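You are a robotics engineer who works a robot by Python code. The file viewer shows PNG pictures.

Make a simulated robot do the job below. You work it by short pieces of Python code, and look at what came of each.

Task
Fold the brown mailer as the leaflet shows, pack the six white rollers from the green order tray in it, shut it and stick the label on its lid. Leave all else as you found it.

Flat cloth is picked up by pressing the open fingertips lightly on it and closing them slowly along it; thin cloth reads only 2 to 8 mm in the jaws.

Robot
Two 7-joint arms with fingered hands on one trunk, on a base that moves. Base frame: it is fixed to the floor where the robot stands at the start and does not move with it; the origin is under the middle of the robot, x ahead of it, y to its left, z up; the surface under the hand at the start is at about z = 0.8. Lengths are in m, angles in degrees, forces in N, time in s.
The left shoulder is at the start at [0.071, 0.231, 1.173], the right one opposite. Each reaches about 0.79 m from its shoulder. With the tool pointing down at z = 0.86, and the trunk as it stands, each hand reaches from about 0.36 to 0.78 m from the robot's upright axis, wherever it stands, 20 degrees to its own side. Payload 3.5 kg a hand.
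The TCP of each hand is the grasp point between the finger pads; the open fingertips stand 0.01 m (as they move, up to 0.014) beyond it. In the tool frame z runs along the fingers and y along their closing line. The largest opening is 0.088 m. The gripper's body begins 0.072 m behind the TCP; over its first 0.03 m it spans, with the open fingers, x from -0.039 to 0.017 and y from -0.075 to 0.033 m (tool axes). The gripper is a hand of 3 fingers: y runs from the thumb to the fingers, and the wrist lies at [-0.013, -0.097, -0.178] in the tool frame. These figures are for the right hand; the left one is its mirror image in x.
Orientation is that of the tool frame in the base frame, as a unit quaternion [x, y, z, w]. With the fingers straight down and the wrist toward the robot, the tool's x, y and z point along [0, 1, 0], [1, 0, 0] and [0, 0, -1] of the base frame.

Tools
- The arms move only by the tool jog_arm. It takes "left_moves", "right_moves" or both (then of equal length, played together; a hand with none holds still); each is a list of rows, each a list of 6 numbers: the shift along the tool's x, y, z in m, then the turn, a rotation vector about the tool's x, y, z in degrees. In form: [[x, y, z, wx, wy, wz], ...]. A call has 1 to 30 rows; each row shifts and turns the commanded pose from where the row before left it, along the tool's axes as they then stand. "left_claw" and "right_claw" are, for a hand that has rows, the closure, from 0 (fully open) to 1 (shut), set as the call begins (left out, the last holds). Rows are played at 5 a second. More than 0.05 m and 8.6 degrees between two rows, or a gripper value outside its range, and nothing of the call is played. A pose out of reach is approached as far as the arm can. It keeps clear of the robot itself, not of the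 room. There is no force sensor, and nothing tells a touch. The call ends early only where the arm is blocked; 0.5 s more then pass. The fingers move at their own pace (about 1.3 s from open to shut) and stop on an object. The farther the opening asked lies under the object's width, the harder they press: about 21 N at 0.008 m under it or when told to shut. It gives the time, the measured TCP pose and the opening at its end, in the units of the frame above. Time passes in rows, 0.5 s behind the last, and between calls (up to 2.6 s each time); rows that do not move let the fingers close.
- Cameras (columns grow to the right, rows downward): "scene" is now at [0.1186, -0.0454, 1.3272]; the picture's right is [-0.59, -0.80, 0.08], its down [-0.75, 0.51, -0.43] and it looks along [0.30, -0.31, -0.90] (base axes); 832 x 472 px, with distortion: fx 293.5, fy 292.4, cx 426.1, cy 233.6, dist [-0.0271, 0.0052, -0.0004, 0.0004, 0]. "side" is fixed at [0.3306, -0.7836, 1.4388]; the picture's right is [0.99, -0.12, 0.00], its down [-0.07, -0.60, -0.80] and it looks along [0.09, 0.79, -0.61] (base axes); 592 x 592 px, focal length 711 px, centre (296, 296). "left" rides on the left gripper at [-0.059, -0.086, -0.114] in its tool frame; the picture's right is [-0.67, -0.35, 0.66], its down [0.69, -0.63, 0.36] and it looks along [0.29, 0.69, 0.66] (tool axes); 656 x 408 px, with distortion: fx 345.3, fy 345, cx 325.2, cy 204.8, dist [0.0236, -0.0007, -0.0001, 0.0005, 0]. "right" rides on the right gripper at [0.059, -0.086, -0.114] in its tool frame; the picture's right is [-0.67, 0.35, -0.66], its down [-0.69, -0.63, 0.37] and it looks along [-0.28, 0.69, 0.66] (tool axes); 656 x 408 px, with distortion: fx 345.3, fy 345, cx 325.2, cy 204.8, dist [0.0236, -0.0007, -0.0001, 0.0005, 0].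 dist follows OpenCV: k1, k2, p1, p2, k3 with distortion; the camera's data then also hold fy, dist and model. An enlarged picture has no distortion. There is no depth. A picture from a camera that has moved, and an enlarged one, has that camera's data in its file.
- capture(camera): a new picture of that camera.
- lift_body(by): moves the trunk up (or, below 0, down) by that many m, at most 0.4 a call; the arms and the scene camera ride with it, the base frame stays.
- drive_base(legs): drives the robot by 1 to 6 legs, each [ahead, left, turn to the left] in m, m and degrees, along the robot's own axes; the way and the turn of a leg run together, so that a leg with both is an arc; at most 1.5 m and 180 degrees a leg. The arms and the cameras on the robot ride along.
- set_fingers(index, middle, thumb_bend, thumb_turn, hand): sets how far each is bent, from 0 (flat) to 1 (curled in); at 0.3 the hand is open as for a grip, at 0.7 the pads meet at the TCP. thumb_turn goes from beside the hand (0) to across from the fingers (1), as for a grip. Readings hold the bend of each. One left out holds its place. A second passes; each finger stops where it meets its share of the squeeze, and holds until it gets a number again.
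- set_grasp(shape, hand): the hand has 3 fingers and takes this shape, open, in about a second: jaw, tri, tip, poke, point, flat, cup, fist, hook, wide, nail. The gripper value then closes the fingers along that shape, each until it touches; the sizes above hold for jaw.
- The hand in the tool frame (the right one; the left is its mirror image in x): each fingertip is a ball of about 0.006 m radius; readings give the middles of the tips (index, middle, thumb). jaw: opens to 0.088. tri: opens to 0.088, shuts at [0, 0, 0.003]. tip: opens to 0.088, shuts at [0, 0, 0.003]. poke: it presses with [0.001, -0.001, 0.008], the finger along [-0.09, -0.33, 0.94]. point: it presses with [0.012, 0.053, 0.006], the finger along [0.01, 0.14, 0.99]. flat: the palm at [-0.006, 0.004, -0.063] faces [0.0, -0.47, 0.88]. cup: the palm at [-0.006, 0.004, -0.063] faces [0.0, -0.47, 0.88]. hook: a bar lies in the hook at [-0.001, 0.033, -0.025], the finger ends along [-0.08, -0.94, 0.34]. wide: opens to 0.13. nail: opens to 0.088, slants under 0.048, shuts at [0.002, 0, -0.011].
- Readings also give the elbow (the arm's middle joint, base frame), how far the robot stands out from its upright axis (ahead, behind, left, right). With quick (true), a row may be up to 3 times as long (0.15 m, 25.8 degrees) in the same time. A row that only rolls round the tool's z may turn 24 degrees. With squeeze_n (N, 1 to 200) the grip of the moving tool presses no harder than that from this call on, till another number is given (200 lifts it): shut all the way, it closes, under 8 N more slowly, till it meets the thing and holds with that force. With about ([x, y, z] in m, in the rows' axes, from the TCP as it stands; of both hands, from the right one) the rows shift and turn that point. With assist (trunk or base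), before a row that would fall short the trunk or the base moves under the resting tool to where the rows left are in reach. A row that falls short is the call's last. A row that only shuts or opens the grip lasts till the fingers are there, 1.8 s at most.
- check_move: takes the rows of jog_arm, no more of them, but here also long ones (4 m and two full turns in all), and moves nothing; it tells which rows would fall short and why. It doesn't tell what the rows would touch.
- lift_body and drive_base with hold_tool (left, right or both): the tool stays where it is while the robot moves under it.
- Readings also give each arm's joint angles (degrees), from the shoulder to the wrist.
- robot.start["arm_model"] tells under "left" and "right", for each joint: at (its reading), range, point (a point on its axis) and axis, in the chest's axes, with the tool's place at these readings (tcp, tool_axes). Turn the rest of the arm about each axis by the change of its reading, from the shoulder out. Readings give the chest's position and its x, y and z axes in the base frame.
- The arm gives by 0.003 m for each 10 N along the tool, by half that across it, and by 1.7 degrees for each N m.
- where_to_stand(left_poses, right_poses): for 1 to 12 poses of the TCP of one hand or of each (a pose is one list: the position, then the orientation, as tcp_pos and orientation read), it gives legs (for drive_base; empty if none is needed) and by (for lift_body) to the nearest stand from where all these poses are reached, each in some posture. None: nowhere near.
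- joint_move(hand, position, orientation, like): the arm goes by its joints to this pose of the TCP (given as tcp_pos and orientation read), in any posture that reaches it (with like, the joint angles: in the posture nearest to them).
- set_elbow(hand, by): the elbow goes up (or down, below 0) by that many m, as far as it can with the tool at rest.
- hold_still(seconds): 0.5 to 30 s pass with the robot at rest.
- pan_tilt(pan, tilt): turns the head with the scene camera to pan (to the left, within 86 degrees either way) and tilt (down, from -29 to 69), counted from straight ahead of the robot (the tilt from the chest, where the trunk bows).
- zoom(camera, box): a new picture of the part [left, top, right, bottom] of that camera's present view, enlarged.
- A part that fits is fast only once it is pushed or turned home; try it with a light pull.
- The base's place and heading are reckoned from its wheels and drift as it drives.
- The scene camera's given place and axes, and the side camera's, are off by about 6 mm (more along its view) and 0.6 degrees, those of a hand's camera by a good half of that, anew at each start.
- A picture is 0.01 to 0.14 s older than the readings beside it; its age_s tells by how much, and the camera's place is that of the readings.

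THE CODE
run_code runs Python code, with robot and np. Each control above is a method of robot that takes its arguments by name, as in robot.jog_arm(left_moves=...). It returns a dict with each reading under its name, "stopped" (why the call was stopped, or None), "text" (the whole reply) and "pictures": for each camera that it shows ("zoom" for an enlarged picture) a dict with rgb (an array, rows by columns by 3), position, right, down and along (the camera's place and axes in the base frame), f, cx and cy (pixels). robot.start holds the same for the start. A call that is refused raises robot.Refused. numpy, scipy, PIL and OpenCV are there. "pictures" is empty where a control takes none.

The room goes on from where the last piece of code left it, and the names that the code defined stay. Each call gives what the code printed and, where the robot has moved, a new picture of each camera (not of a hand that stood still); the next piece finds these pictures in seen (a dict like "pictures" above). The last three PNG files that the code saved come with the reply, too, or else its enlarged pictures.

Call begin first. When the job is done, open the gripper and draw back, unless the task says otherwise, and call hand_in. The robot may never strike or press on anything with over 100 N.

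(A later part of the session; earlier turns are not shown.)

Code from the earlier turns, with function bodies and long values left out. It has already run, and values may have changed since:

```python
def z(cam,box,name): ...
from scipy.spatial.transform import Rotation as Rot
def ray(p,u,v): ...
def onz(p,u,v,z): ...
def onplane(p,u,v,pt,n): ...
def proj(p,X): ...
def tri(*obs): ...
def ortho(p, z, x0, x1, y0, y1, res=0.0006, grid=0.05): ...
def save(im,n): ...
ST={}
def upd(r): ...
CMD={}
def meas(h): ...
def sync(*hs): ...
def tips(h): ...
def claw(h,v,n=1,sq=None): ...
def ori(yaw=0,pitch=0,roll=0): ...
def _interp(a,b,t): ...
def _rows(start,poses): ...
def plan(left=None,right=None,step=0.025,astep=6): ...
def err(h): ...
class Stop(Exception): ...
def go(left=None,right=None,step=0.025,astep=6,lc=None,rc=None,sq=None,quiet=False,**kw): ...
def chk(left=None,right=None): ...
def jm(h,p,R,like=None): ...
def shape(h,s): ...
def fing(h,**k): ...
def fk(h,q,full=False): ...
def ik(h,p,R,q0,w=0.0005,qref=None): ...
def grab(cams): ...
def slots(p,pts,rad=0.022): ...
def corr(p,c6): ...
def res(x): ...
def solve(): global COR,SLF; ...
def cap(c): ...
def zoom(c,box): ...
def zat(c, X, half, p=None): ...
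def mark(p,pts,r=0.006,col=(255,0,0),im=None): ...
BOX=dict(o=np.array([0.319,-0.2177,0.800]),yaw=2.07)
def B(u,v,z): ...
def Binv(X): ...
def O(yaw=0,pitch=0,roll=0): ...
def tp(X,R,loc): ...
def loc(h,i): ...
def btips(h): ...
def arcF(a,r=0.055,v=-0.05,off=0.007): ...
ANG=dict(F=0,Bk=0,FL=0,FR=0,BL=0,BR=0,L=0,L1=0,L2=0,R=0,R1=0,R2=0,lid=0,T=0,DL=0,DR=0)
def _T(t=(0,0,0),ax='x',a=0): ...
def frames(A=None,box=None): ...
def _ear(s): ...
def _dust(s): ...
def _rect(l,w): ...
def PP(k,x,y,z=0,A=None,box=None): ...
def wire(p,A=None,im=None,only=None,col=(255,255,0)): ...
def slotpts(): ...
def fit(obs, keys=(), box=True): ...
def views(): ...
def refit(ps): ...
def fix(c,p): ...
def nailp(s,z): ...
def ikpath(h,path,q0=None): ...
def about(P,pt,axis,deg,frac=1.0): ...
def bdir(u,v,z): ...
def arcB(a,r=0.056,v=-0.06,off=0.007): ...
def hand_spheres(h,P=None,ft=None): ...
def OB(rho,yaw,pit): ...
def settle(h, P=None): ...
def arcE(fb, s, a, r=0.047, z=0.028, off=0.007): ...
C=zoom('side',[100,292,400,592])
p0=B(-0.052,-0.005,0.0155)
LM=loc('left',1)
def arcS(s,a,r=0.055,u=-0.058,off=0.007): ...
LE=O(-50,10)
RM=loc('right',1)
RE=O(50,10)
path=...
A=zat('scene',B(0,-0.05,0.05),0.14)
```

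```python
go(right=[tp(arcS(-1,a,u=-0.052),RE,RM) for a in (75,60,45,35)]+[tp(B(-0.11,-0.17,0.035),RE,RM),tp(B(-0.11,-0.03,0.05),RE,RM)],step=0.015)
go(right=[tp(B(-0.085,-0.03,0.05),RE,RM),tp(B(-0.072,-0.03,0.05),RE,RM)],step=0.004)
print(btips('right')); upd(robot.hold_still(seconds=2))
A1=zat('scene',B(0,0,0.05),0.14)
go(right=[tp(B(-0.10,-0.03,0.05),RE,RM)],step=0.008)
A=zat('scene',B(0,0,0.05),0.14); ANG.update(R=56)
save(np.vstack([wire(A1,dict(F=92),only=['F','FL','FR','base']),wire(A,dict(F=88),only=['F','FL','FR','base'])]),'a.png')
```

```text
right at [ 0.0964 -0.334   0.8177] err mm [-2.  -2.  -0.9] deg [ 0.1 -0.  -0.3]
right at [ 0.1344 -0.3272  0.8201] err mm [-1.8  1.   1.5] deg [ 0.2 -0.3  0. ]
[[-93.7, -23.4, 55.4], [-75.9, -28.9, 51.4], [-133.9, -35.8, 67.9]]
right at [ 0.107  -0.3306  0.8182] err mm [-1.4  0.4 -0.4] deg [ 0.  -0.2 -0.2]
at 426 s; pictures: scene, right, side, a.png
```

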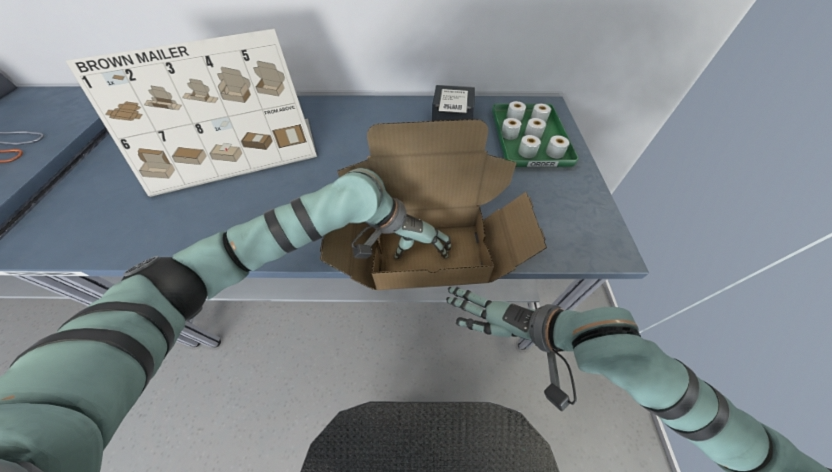

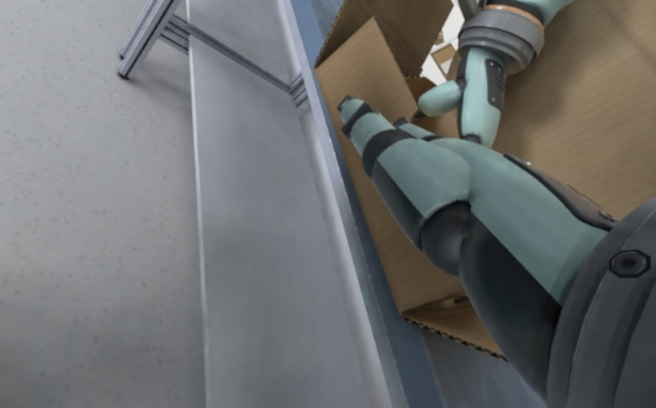

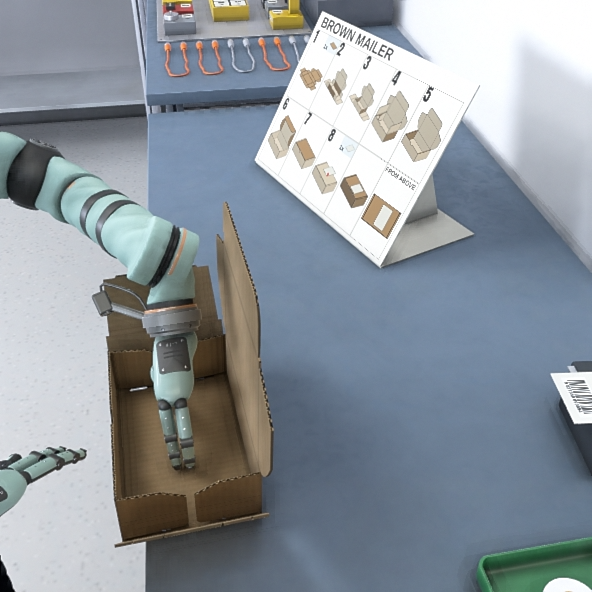

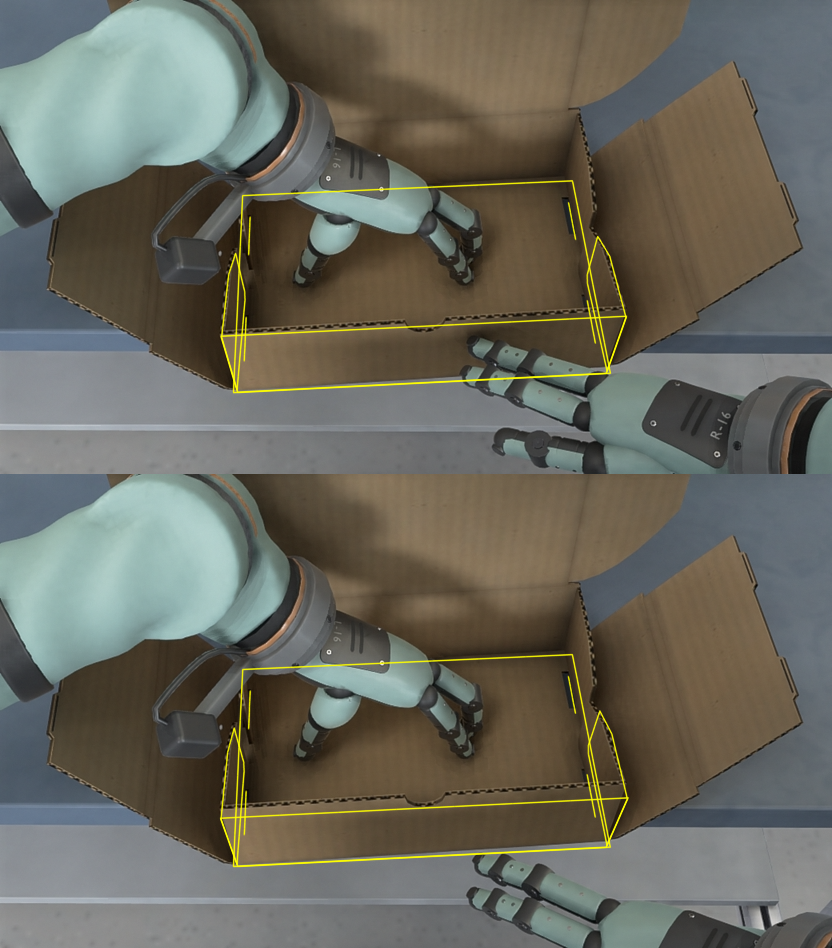

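```python
go(left=[(CMD['left'][0]+[0,0,0.02],CMD['left'][1]),(B(-0.02,0.03,0.15),O(-90,0)),(B(-0.06,0.2,0.19),O(-85,0))],right=[tp(B(-0.13,-0.04,0.06),RE,RM),(B(-0.14,-0.04,0.06),O(75,0))])
shape('right','jaw'); upd(robot.hold_still(seconds=0.5))
def leanu(deg,R): return Rot.from_rotvec(bdir(0,-1,0)*np.radians(deg))*R   # top of hand toward the robot
Rp=leanu(15,O(90-3,0))
print(Binv(B(0,0,0)+Rp.apply(np.array(ST['right_fingertips']))))
p0=B(-0.095,0.0,0.018)
path=[(B(-0.12,0.0,0.03),Rp),(p0,Rp),(p0+[0.10,0.003,0],Rot.from_euler('z',-2,degrees=True)*Rp)]
print(chk(right=path).split('\n')[0])
go(right=path[:2]); go(right=path[2],step=0.007)
go(right=[(CMD['right'][0]+[-0.03,0,0.01],CMD['right'][1]),(B(-0.06,-0.26,0.17),O(80,0))])
A=zat('scene',B(0.08,0,0.05),0.15); C=zoom('side',[100,260,420,580]); save(A['rgb'],'a.png'); save(C['rgb'],'b.png')
```

```text
STOPPED None ['right hand out of reach, approached as far as the arm can: row 2 (row 2: joint 4 at its end (1 is at the shoulder); short by 0.012 m and 0.0 degrees)']
left (array([ 0.0786, -0.1744, -0.1641]), array([-0.0107,  0.1141, -5.0237]))
right (array([-0.0353, -0.0601, -0.0355]), array([  9.3314,  -3.7732, -25.1578]))
Traceback (most recent call last):
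  File "code65", line 2, in <module>
    go(left=[(CMD['left'][0]+[0,0,0.02],CMD['left'][1]),(B(-0.02,0.03,0.15),O(-90,0)),(B(-0.06,0.2,0.19),O(-85,0))],right=[tp(B(-0.13,-0.04,0.06),RE,RM),(B(-0.14,-0.04,0.06),O(75,0))])
    ~~^^^^^^^^^^^^^^^^^^^^^^^^^^^^^^^^^^^^^^^^^^^^^^^^^^^^^^^^^^^^^^^^^^^^^^^^^^^^^^^^^^^^^^^^^^^^^^^^^^^^^^^^^^^^^^^^^^^^^^^^^^^^^^^^^^^^^^^^^^^^^^^^^^^^^^^^^^^^^^^^^^^^^^^^^^^^^^^^^^
  File "code13", line 41, in go
    sync(*P); raise Stop()
              ^^^^^^^^^^^^
Stop
at 427 s; pictures: scene, right, left, side
```

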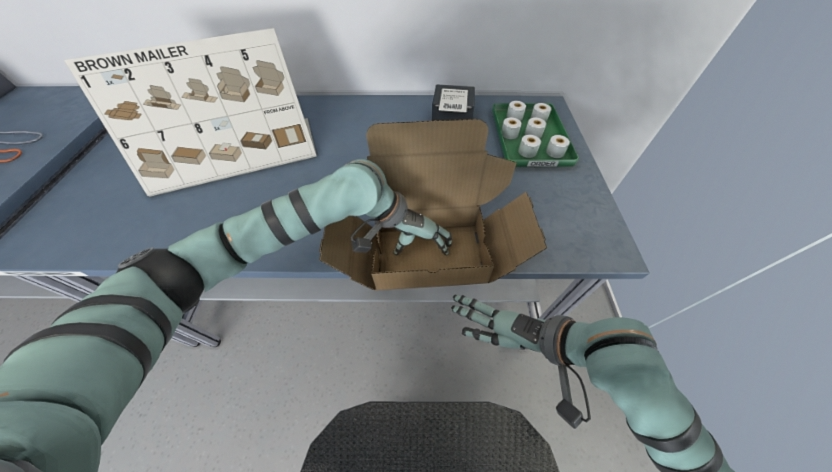

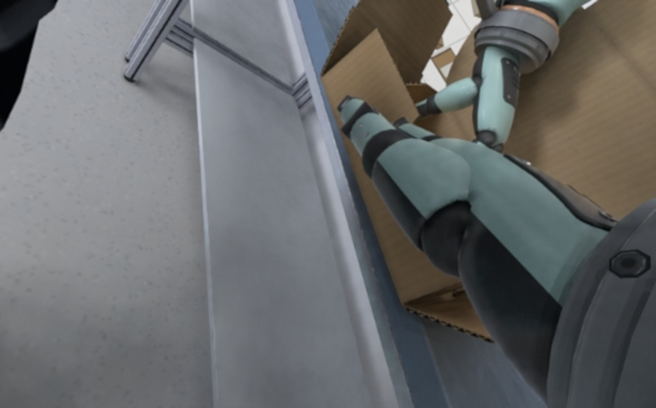

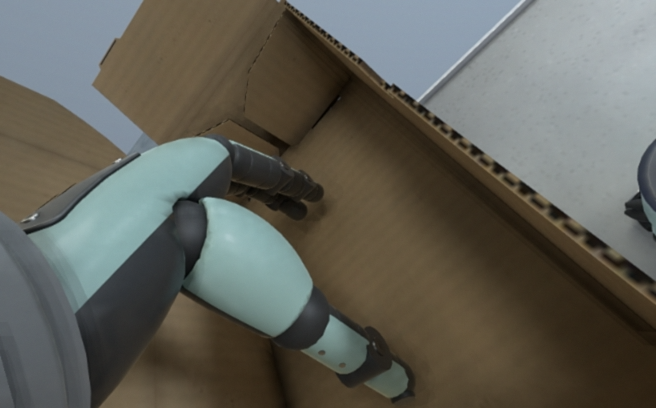

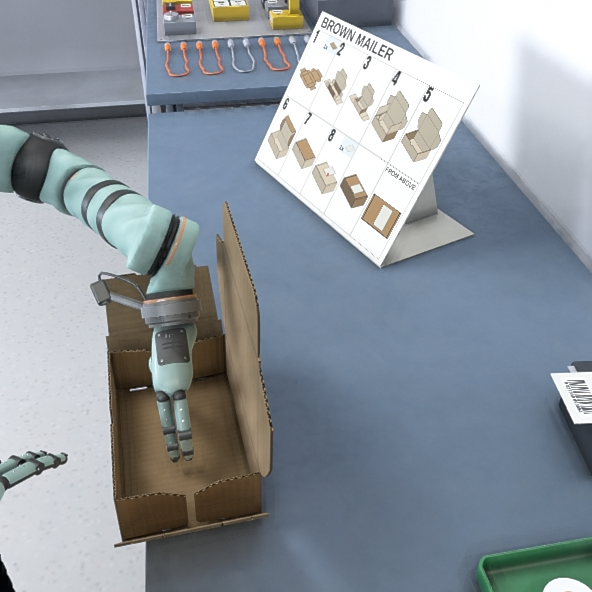

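```python
_go=go
def go(left=None,right=None,check=True,**k):
    if check:
        P=plan(left,right,10,400)
        if len(next(iter(P.values())))<=30:
            t=robot.check_move(**{h+'_moves':_rows(CMD[h],P[h]) for h in P})['text']
            if 'short' in t: print('NOT MOVED:',[l for l in t.split('\n') if 'short' in l]); raise Stop()
    return _go(left,right,**k)
upd(robot.hold_still(seconds=0.5)); sync()
go(left=[(B(-0.02,0.03,0.15),O(-90,0)),(B(-0.06,0.2,0.19),O(-85,0))],right=[(B(-0.135,-0.06,0.06),O(80,0))])
shape('right','jaw'); upd(robot.hold_still(seconds=0.5))
def leanu(deg,R): return Rot.from_rotvec(bdir(0,-1,0)*np.radians(deg))*R   # top of hand toward the robot
Rp=leanu(15,O(90-3,0))
print(Binv(B(0,0,0)+Rp.apply(np.array(ST['right_fingertips']))))
p0=B(-0.095,0.0,0.018)
path=[(B(-0.12,0.0,0.03),Rp),(p0,Rp),(p0+[0.10,0.003,0],Rot.from_euler('z',-2,degrees=True)*Rp)]
go(right=path[:2]); go(right=path[2],step=0.007)
go(right=[(CMD['right'][0]+[-0.03,0,0.01],CMD['right'][1]),(B(-0.05,-0.08,0.10),O(85,0)),(B(-0.06,-0.26,0.17),O(80,0))])
A=zat('scene',B(0.08,0,0.05),0.15); C=zoom('side',[100,260,420,580]); save(A['rgb'],'a.png'); save(C['rgb'],'b.png')
```

```text
left at [ 0.1799 -0.0297  0.9917] err mm [-0.   3.   1.7] deg [-0.   0.1 -0.1]
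right at [ 0.1309 -0.2997  0.8612] err mm [-0.5 -0.8  1.2] deg [0.  0.  0.1]
[[-0.0015  0.0496 -0.0019]
 [ 0.0119  0.0498  0.0003]
 [-0.0026 -0.0502 -0.0017]]
right at [ 0.1644 -0.2369  0.8186] err mm [-0.8 -1.7  0.6] deg [-0.1  0.  -0.1]
right at [ 0.264  -0.2331  0.8209] err mm [-1.2 -0.9  2.9] deg [0.3 0.3 0.1]
right at [ 0.2266 -0.4924  0.9732] err mm [ 0.5 -2.   3.2] deg [0.2 0.2 0.2]
at 445 s; pictures: scene, right, left, side, a.png, b.png
```

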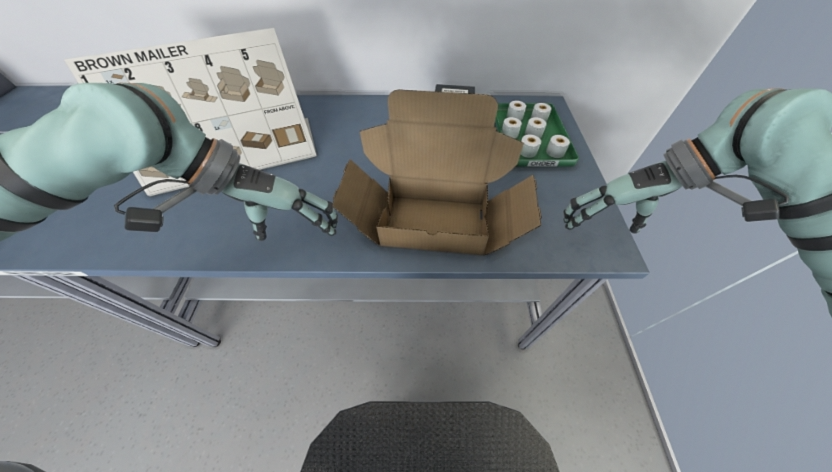

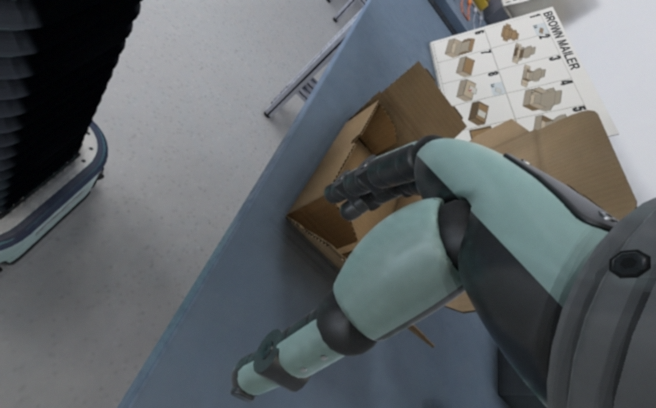

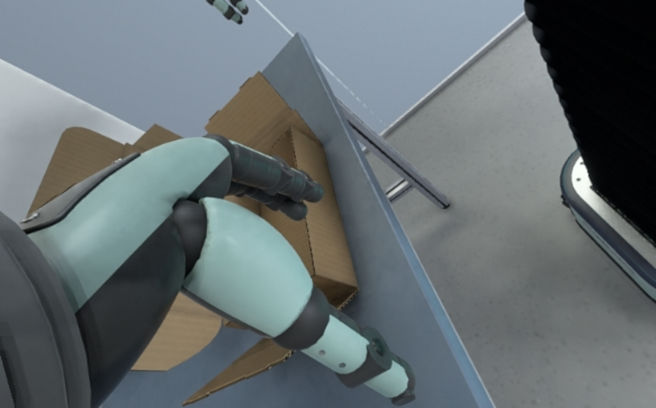

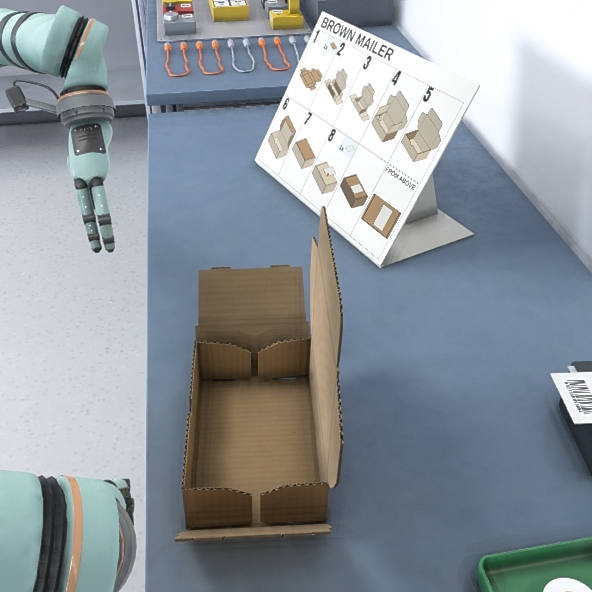

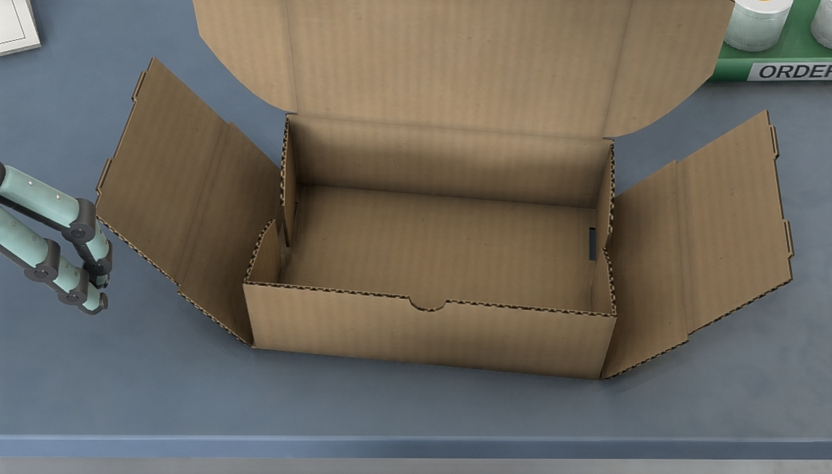

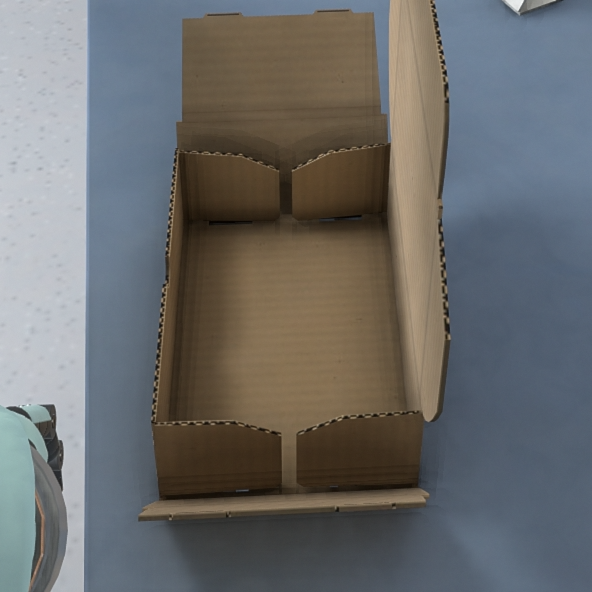

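```python
BOX['o']=np.array([0.345,-0.225,0.8]);BOX['yaw']=-3
fit([(A,244,282,'F',.0665,-.111),(A,617,315,'F',.0665,.111),(A,287,115,'Bk',.068,.111),(A,614,139,'Bk',.068,-.111),(A,252,347,'F',0,-.111),(A,602,378,'F',0,.111),
(A,153,57,'L2',.064,-.066),(A,96,215,'L2',.064,.066),(A,767,110,'R2',.064,.066),(A,791,282,'R2',.064,-.066),
(C,177,150,'F',.0665,-.111),(C,153,423,'F',.0665,.111),(C,388,144,'Bk',.068,.111),(C,422,412,'Bk',.068,-.111),(C,183,19,'L2',.064,.066),(C,374,13,'L2',.064,-.066)],['F','Bk','L','R'])
save(wire(A),'a.png'); save(wire(C),'b.png')
print(Binv(tri((A,244,282),(C,177,150))[0]),Binv(tri((A,617,315),(C,153,423))[0]),Binv(tri((A,287,115),(C,388,144))[0]),Binv(tri((A,614,139),(C,422,412))[0]))
print(Binv(tri((A,153,57),(C,374,13))[0]),Binv(tri((A,96,215),(C,183,19))[0]))
```

```text
box [ 0.347  -0.2317  0.8   ] -3.85 {'F': np.float64(93.1), 'Bk': np.float64(89.1), 'L': np.float64(56.2), 'R': np.float64(52.8)} res mm [-0.7 -0.3  0.3  0.4 -0.7 -0.6  1.   1.   2.5 -0.  -1.8  1.2  0.7 -0.5 -1.9 -1.7  0.8 -0.5  0.8 -1.8  0.  -0.   0.2  1.5  1.4 -2.6 -1.  -0.3 -1.5  0.  -1.
 -0.2]
[-0.0686  0.1104  0.0676] [-0.0687 -0.1104  0.0686] [0.072  0.1097 0.0681] [ 0.0743 -0.1104  0.0684]
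[0.067  0.1917 0.1159] [-0.0653  0.1899  0.1161]
at 445 s; pictures: a.png, b.png
```

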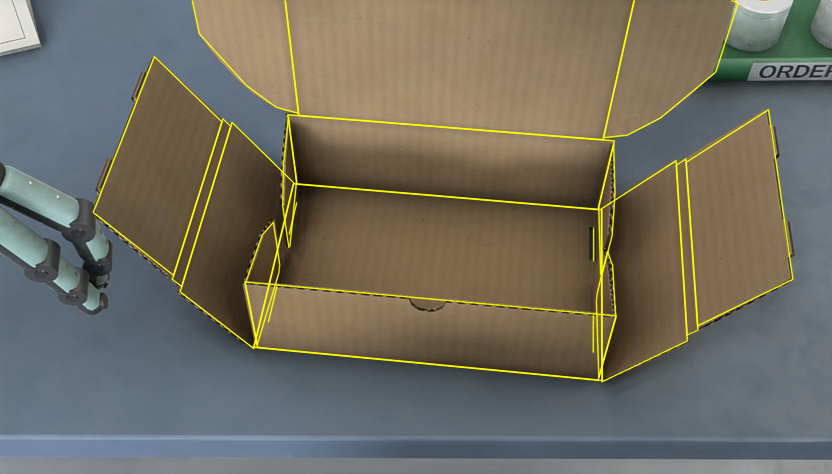

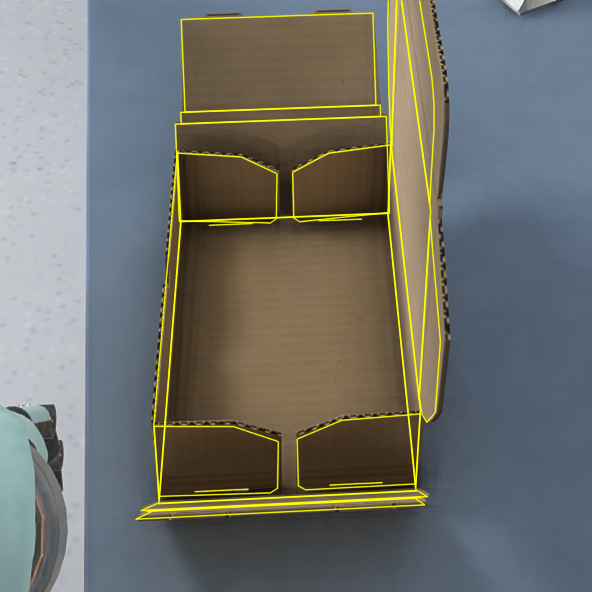

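```python
upd(robot.hold_still(seconds=0.5)); print(err('left'),err('right'))
go(left=[(B(-0.02,0.15,0.19),O(-90,0)),(B(0.0,0.035,0.15),O(-90,0)),(B(0.0,0.035,0.022),O(-90,0))],right=[(B(-0.05,-0.2,0.19),O(90,0))],rc=0.6)
go(left=[(B(0.0,0.035,0.006),O(-90,0))],step=0.005)
RI=loc('right',0)
Rp=leanu(5,O(90,0))
go(right=[tp(B(-0.052,-0.05,0.17),Rp,RI),tp(B(-0.052,-0.05,0.058),Rp,RI)])
print(btips('right'),btips('left'))
d=B(-0.0655,-0.05,0.058)-tips('right')[0]
go(right=(CMD['right'][0]+d*[1,1,0],Rp),step=0.003); print(btips('right'))
go(right=[(CMD['right'][0]+bdir(0.012,0,0),Rp),tp(B(-0.052,-0.06,0.17),Rp,RI),(B(-0.02,-0.27,0.17),O(90,0))])
A=zat('scene',B(0,0,0.05),0.12); C=zoom('side',[140,300,400,560]); save(wire(A,dict(F=90),only=['F','base','Bk']),'a.png'); save(wire(C,dict(F=90),only=['F','base','Bk']),'b.png')
```

```text
(array([-0.0007,  0.0025,  0.0017]), array([-0.0107,  0.114 , -0.0854])) (array([ 0.0003, -0.002 ,  0.003 ]), array([0.1188, 0.1103, 0.1181]))
left at [ 0.3498 -0.1973  0.8216] err mm [ 0.4 -0.5 -0.4] deg [0.  0.  0.2]
right at [ 0.2845 -0.4291  0.992 ] err mm [ 0.8 -1.2  2. ] deg [0.  0.  0.3]
left at [ 0.348  -0.1957  0.8108] err mm [-1.4  1.1  4.8] deg [-0.9 -0.2  0.2]
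right at [ 0.294  -0.3021  0.8647] err mm [-1.1  0.4  2.9] deg [0.1 0.2 0.2]
[[-53.3, -49.7, 60.9], [-39.2, -50.1, 63.5], [-47.7, -97.2, 62.6]] [[-6.4, -13.0, 10.3], [6.8, -14.6, 9.9], [-2.2, 87.2, 9.7]]
right at [ 0.2805 -0.3038  0.8646] err mm [-2.4 -1.9  2.8] deg [ 0.  -0.   0.2]
[[-66.6, -52.3, 60.8], [-52.6, -52.7, 63.4], [-61.1, -99.8, 62.5]]
right at [ 0.3076 -0.5009  0.9723] err mm [-1.3 -1.2  2.3] deg [ 0.3 -0.4  0.3]
at 466 s; pictures: scene, right, left, side, a.png, b.png
```

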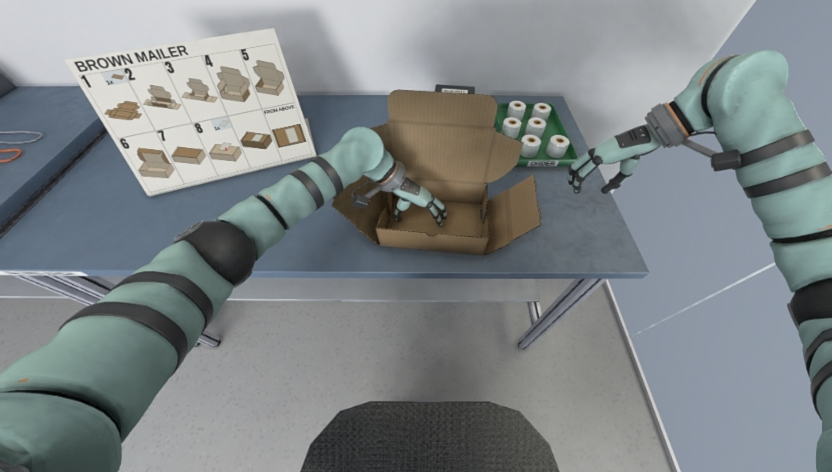

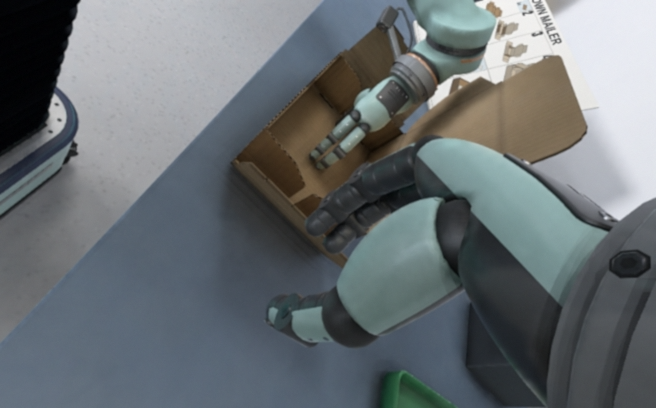

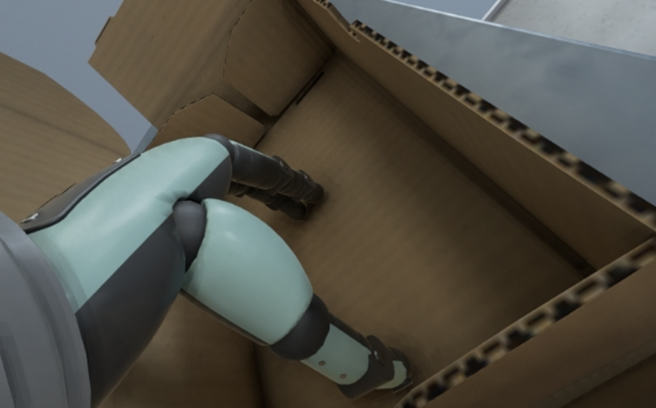

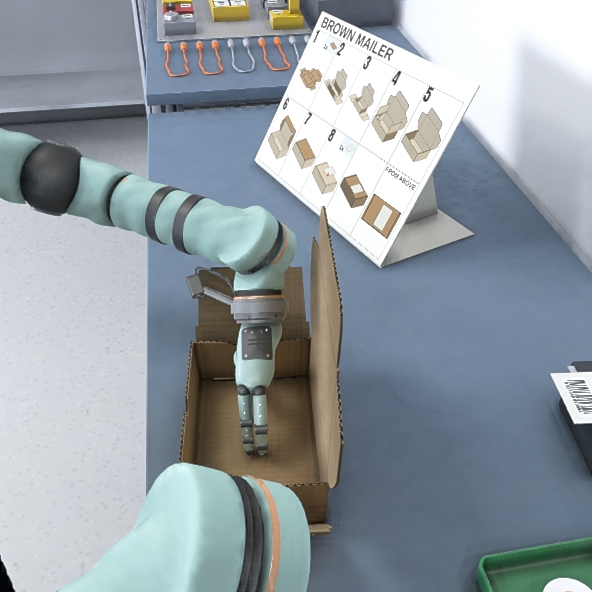

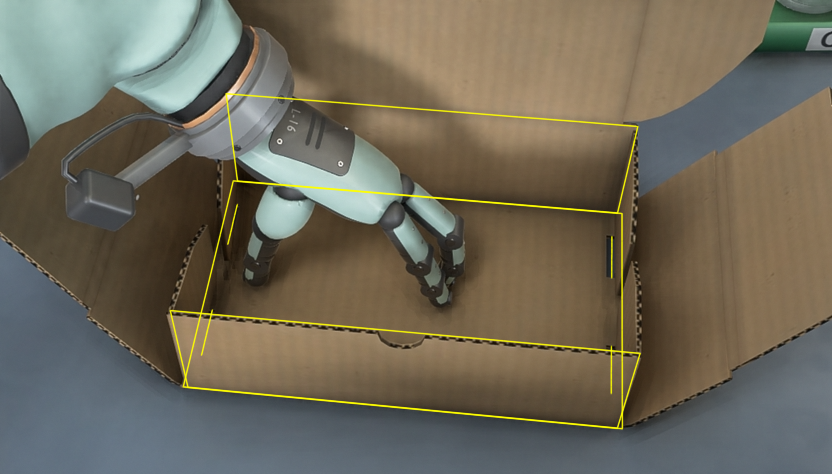

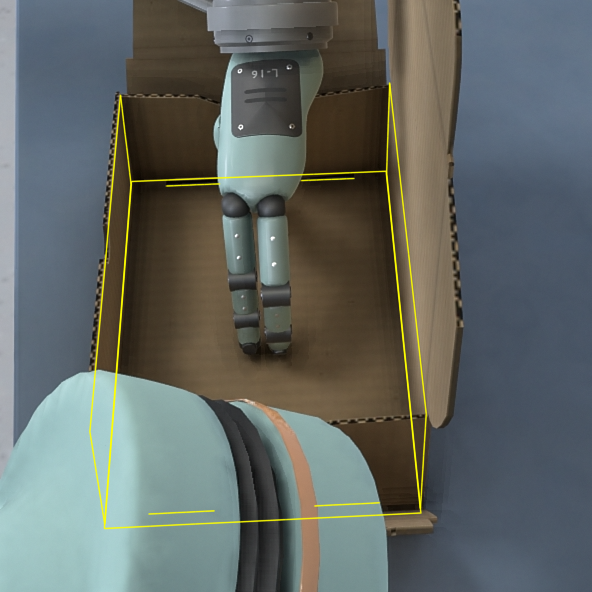

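```python
ANG.update(F=89.5)
def jawpose(s,f,t,u=0.0):
    # f,t: (w,z) of finger and thumb ball middles; w outward
    f=np.array(f,float);t=np.array(t,float); d=f-t; span=np.linalg.norm(d); pit=np.degrees(np.arctan2(d[1],-d[0])); m=(f+t)/2
    R=O(-90*s,pit); return tp(B(u,s*m[0],m[1]),R,[0,0,0.004]),float(np.clip((0.05-span/2)/0.0435,0,1))
def fpos(th,phi,r):
    th=np.radians(th);phi=np.radians(phi); e=lambda a:np.array([np.cos(a),np.sin(a)])
    return np.array([0.1125,0.001])+0.068*e(th)+0.008*e(th+phi/2)+r*e(th+phi)+0.007*e(th+phi-np.pi/2)
def trail(f,span=0.074,pit=35): return f+span*np.array([np.cos(np.radians(pit)),-np.sin(np.radians(pit))])
upd(robot.hold_still(seconds=0.5)); sync('right')
s=-1
f0=np.array([0.235,0.085])
P,c=jawpose(s,f0,trail(f0)); print(c)
go(right=[(B(-0.02,-0.30,0.15),O(90,20)),P],rc=c)
print(btips('right'))
path=[jawpose(s,f,trail(f))[0] for f in [fpos(50,0,0.047),fpos(60,4,0.047),fpos(70,10,0.047),fpos(80,17,0.047),fpos(88,25,0.047),fpos(90,40,0.047),fpos(90,55,0.047),fpos(90,70,0.047),fpos(90,85,0.047)]]
go(right=path,step=0.006)
print(btips('right'),btips('left'))
A=zat('scene',B(0,-0.05,0.05),0.10); C=zoom('side',[140,330,400,590]); G=dict(R=90,R1=43,R2=43)
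save(wire(A,G,only=['R','R1','R2','base']),'a.png'); save(wire(C,G,only=['R','R1','R2','base']),'b.png')
```

```text
0.298850574712644
right at [ 0.3293 -0.4962  0.8675] err mm [0.2 2.5 0.4] deg [-0.3  0.6 -0.2]
[[-4.2, -233.2, 85.2], [9.2, -232.3, 86.9], [-0.2, -295.4, 44.3]]
right at [ 0.3419 -0.3243  0.8667] err mm [ 1.1  0.7 -1.3] deg [-0.3  0.6 -0.2]
[[-3.1, -61.0, 86.1], [11.6, -59.8, 85.3], [0.8, -123.1, 43.5]] [[-6.5, -13.9, 10.3], [6.9, -15.0, 8.9], [-2.9, 80.6, 9.9]]
at 481 s; pictures: scene, right, side, a.png, b.png
```

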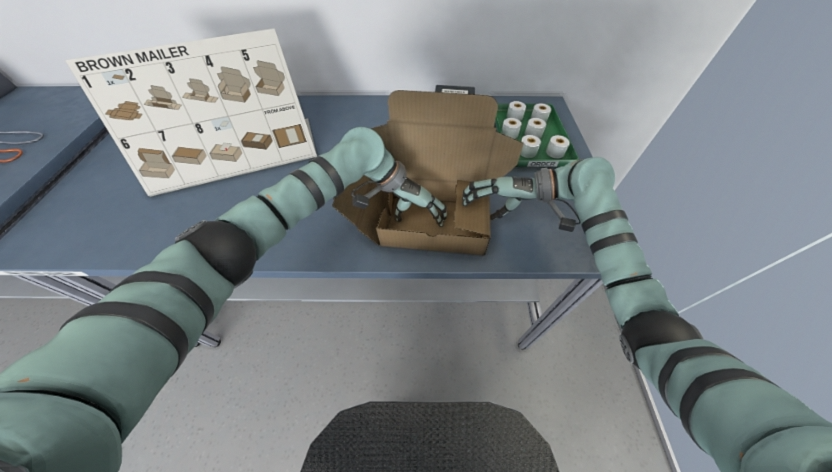

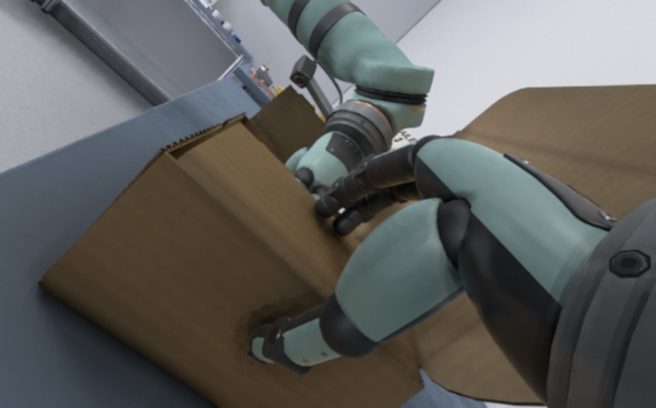

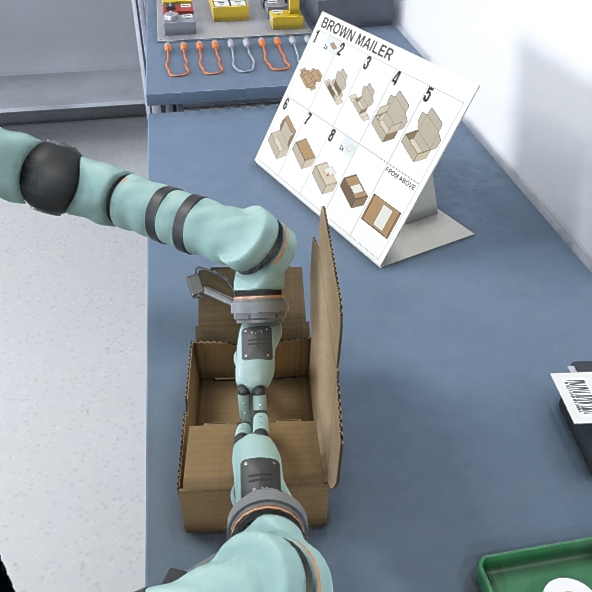

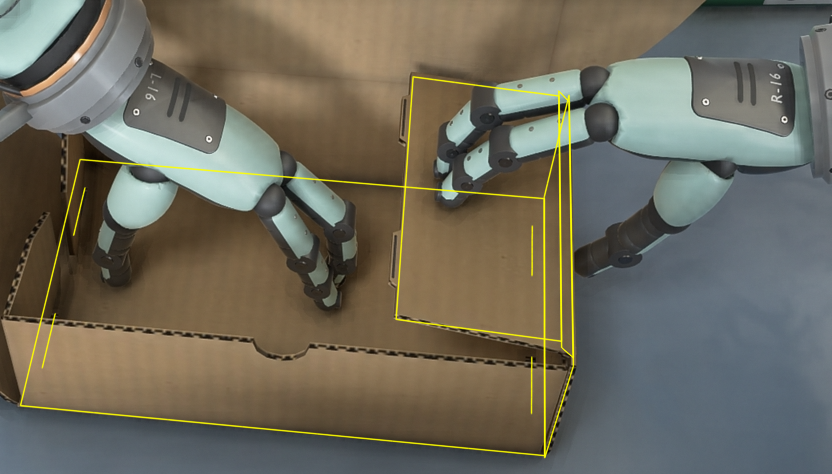

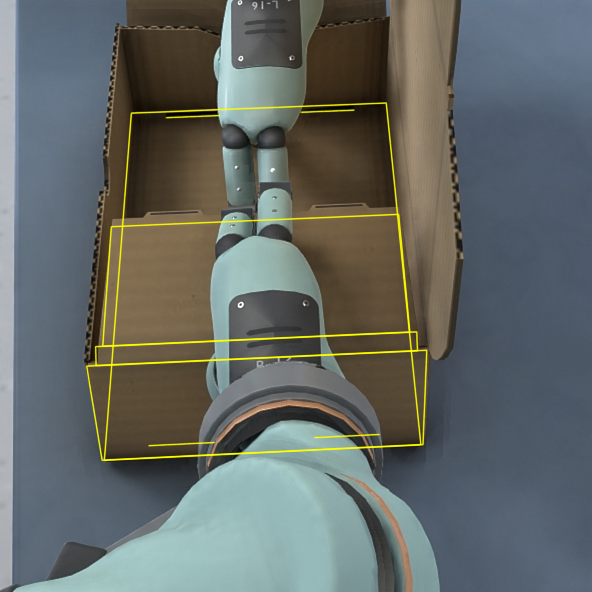

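```python
def roll(h,s,phis,tw=0.1195):
    for phi,r,tz in phis:
        P,c=jawpose(s,fpos(90,phi,r),(tw,tz))
        go(**{h:P,h[0]+'c':c},step=0.004,astep=3,quiet=True,sq=25,check=False)
        print(phi,round(c,2),btips(h),(err(h)[0]*1000).round(1))
roll('right',-1,[(95,.046,.04),(105,.046,.04),(115,.045,.04),(125,.045,.039),(135,.044,.038),(145,.044,.037),(155,.043,.036)])
A=zat('scene',B(0,-0.05,0.05),0.10); C=zoom('side',[140,330,400,590]); G=dict(R=90,R1=78,R2=77)
save(wire(A,G,only=['R','R1','R2','base']),'a.png'); save(zoom('left',[120,0,460,211])['rgb'],'b.png')
```

```text
95 0.34 [[-4.7, -59.6, 78.0], [9.6, -61.0, 77.6], [-0.4, -120.3, 41.2]] [-0.1  0.7 -0.1]
105 0.39 [[-6.5, -60.4, 69.2], [8.1, -60.8, 68.1], [-1.8, -121.1, 40.2]] [-1.1  0.2 -1. ]
115 0.45 [[-4.1, -65.2, 60.2], [10.5, -63.9, 60.2], [1.6, -118.8, 40.5]] [ 1.3  0.2 -0.6]
125 0.5 [[-3.8, -67.6, 52.4], [9.3, -66.7, 52.2], [0.1, -119.2, 39.6]] [ 0.5 -0.6 -0.4]
135 0.56 [[-4.7, -69.3, 44.3], [8.0, -67.8, 44.0], [-0.2, -118.9, 37.6]] [-0.2  0.4 -2.5]
145 0.62 [[-5.3, -75.6, 40.8], [8.8, -74.4, 40.4], [-1.5, -118.7, 39.2]] [-0.4  0.4 -0.2]
155 0.7 [[-6.4, -85.4, 35.3], [7.3, -82.7, 35.9], [-1.0, -119.1, 37.3]] [-1.6 -1.4 -0.5]
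at 494 s; pictures: scene, right, side, a.png, b.png
```

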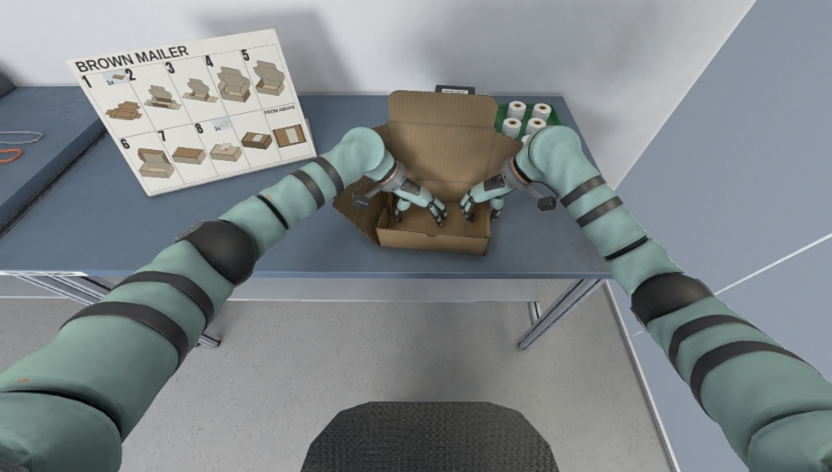

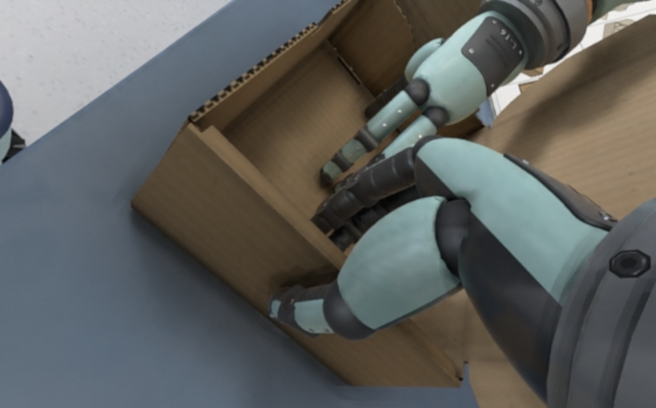

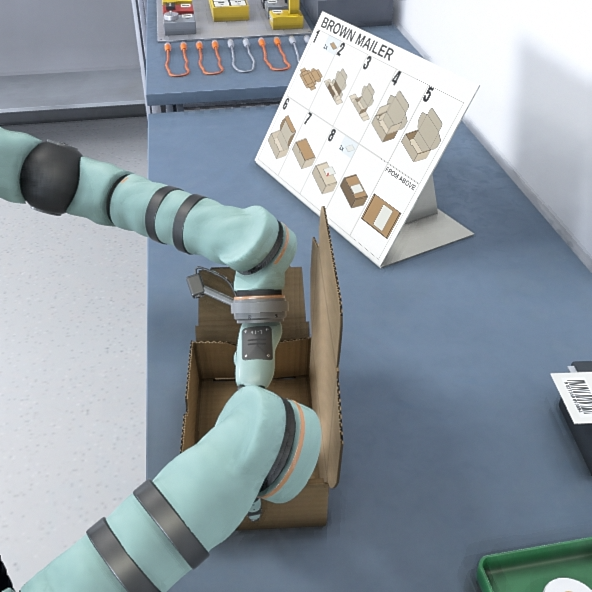

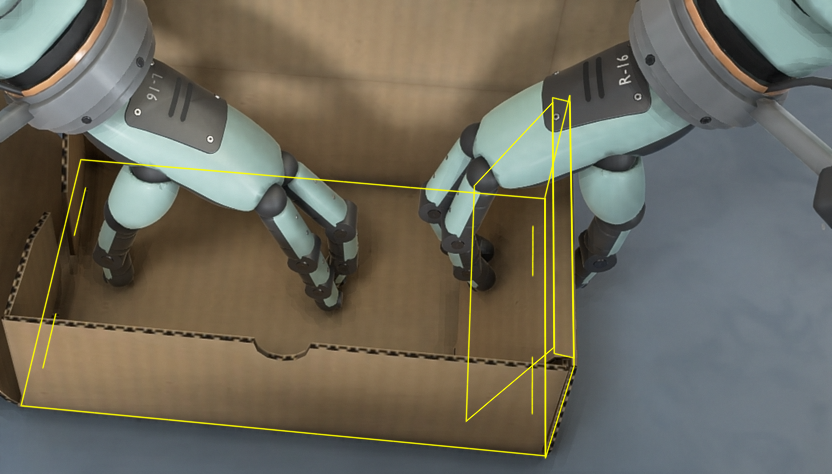

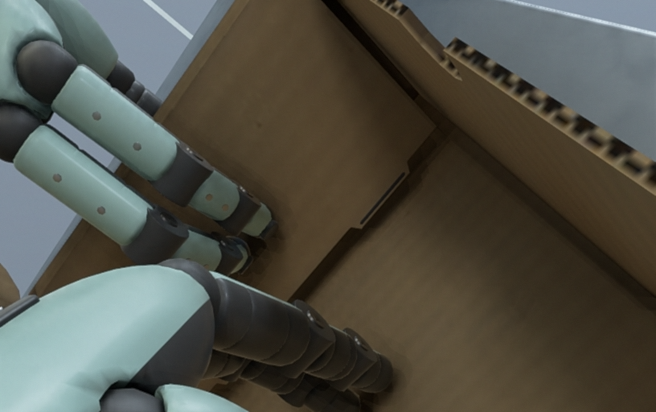

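```python
ims=[]
for ph in [(163,.042,.034),(170,.042,.032),(177,.042,.031),(184,.042,.030)]:
    roll('right',-1,[ph]); ims.append(zoom('left',[270,0,460,118])['rgb']); print(ST['right_grip_width'])
save(np.vstack([np.hstack(ims[:2]),np.hstack(ims[2:])]),'a.png')
```

```text
163 0.76 [[-5.8, -86.4, 31.6], [8.0, -85.9, 32.1], [-0.7, -117.0, 34.3]] [-0.6  1.1 -1.5]
0.0235
170 0.81 [[-3.9, -88.4, 30.8], [9.2, -87.3, 30.4], [0.8, -118.0, 33.6]] [ 0.8  1.9 -0.6]
0.0216
177 0.87 [[-6.2, -88.9, 28.9], [9.1, -87.6, 29.7], [0.7, -118.1, 34.5]] [0.8 4.1 1. ]
0.0196
184 0.93 [[-6.9, -90.2, 29.6], [8.4, -88.9, 30.3], [-0.0, -119.2, 36.3]] [0.2 5.5 3.4]
0.0189
at 501 s; pictures: scene, right, side, a.png
```

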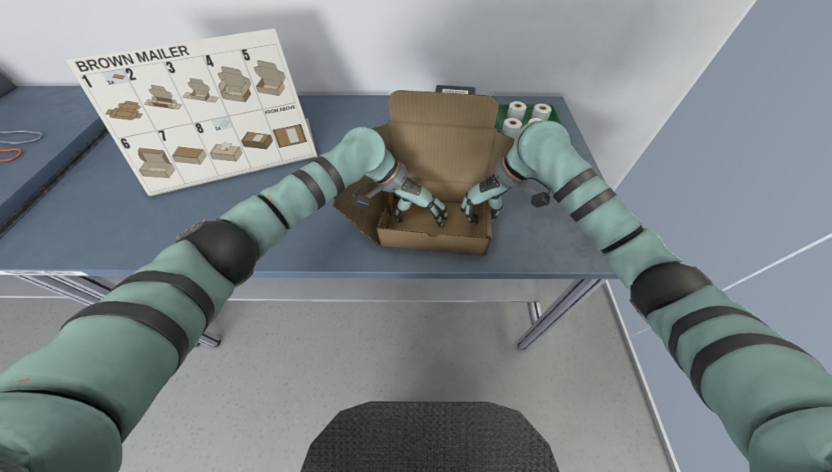

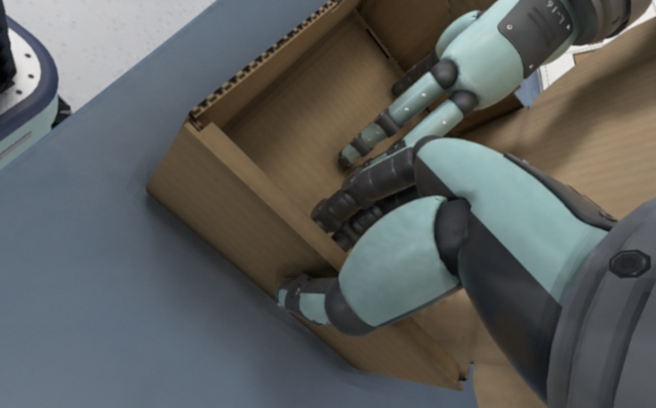

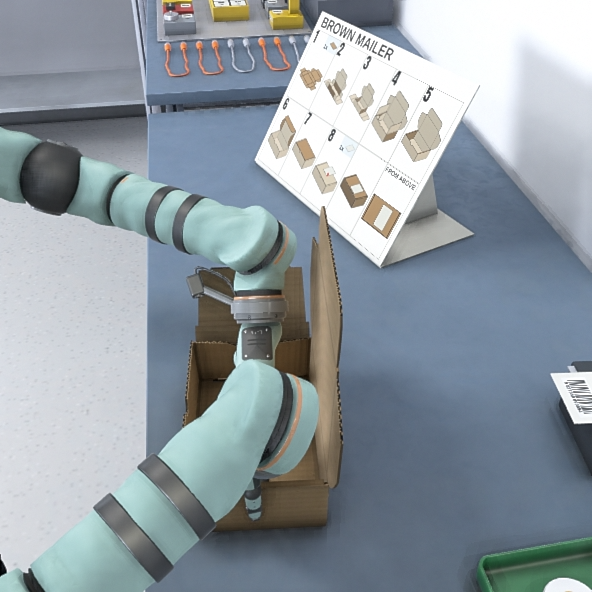

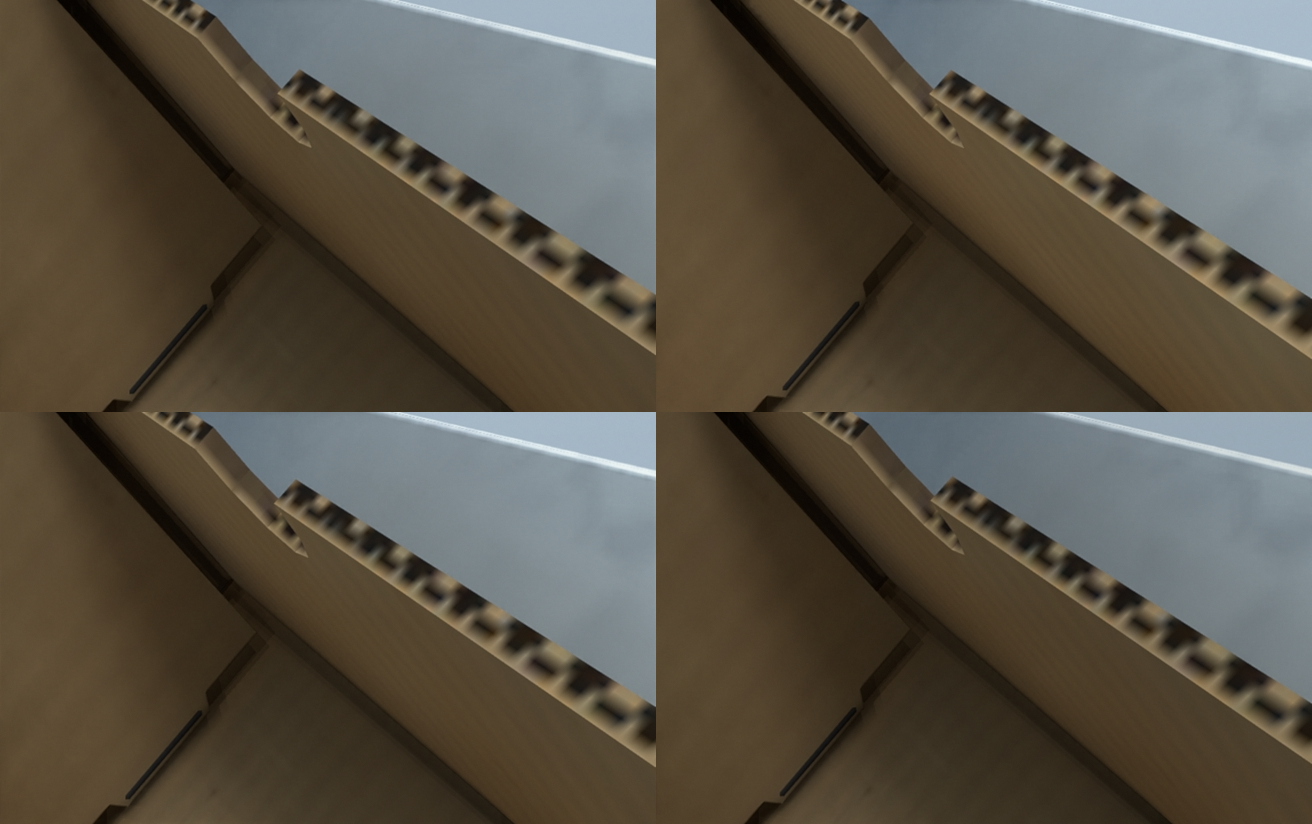

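```python
a=zoom('right',[140,80,280,167]); b=zoom('left',[230,30,370,117]); A=zat('scene',B(-0.03,-0.09,0.05),0.045)
G=dict(R=90,R1=85,R2=80)
save(np.vstack([a['rgb'],wire(a,G,only=['R','R1','R2','F'])]),'a.png'); save(np.vstack([(b['rgb'].astype(float)*2).clip(0,255).astype(np.uint8),wire(b,G,only=['R2','base'])]),'b.png'); save(A['rgb'],'c.png')
print(btips('left'),btips('right'))
```

```text
[[-5.5, -13.1, 9.4], [9.0, -15.1, 8.4], [-2.4, 80.7, 8.4]] [[-6.9, -90.2, 29.6], [8.4, -88.9, 30.3], [-0.0, -119.2, 36.3]]
at 505 s; pictures: a.png, b.png, c.png
```

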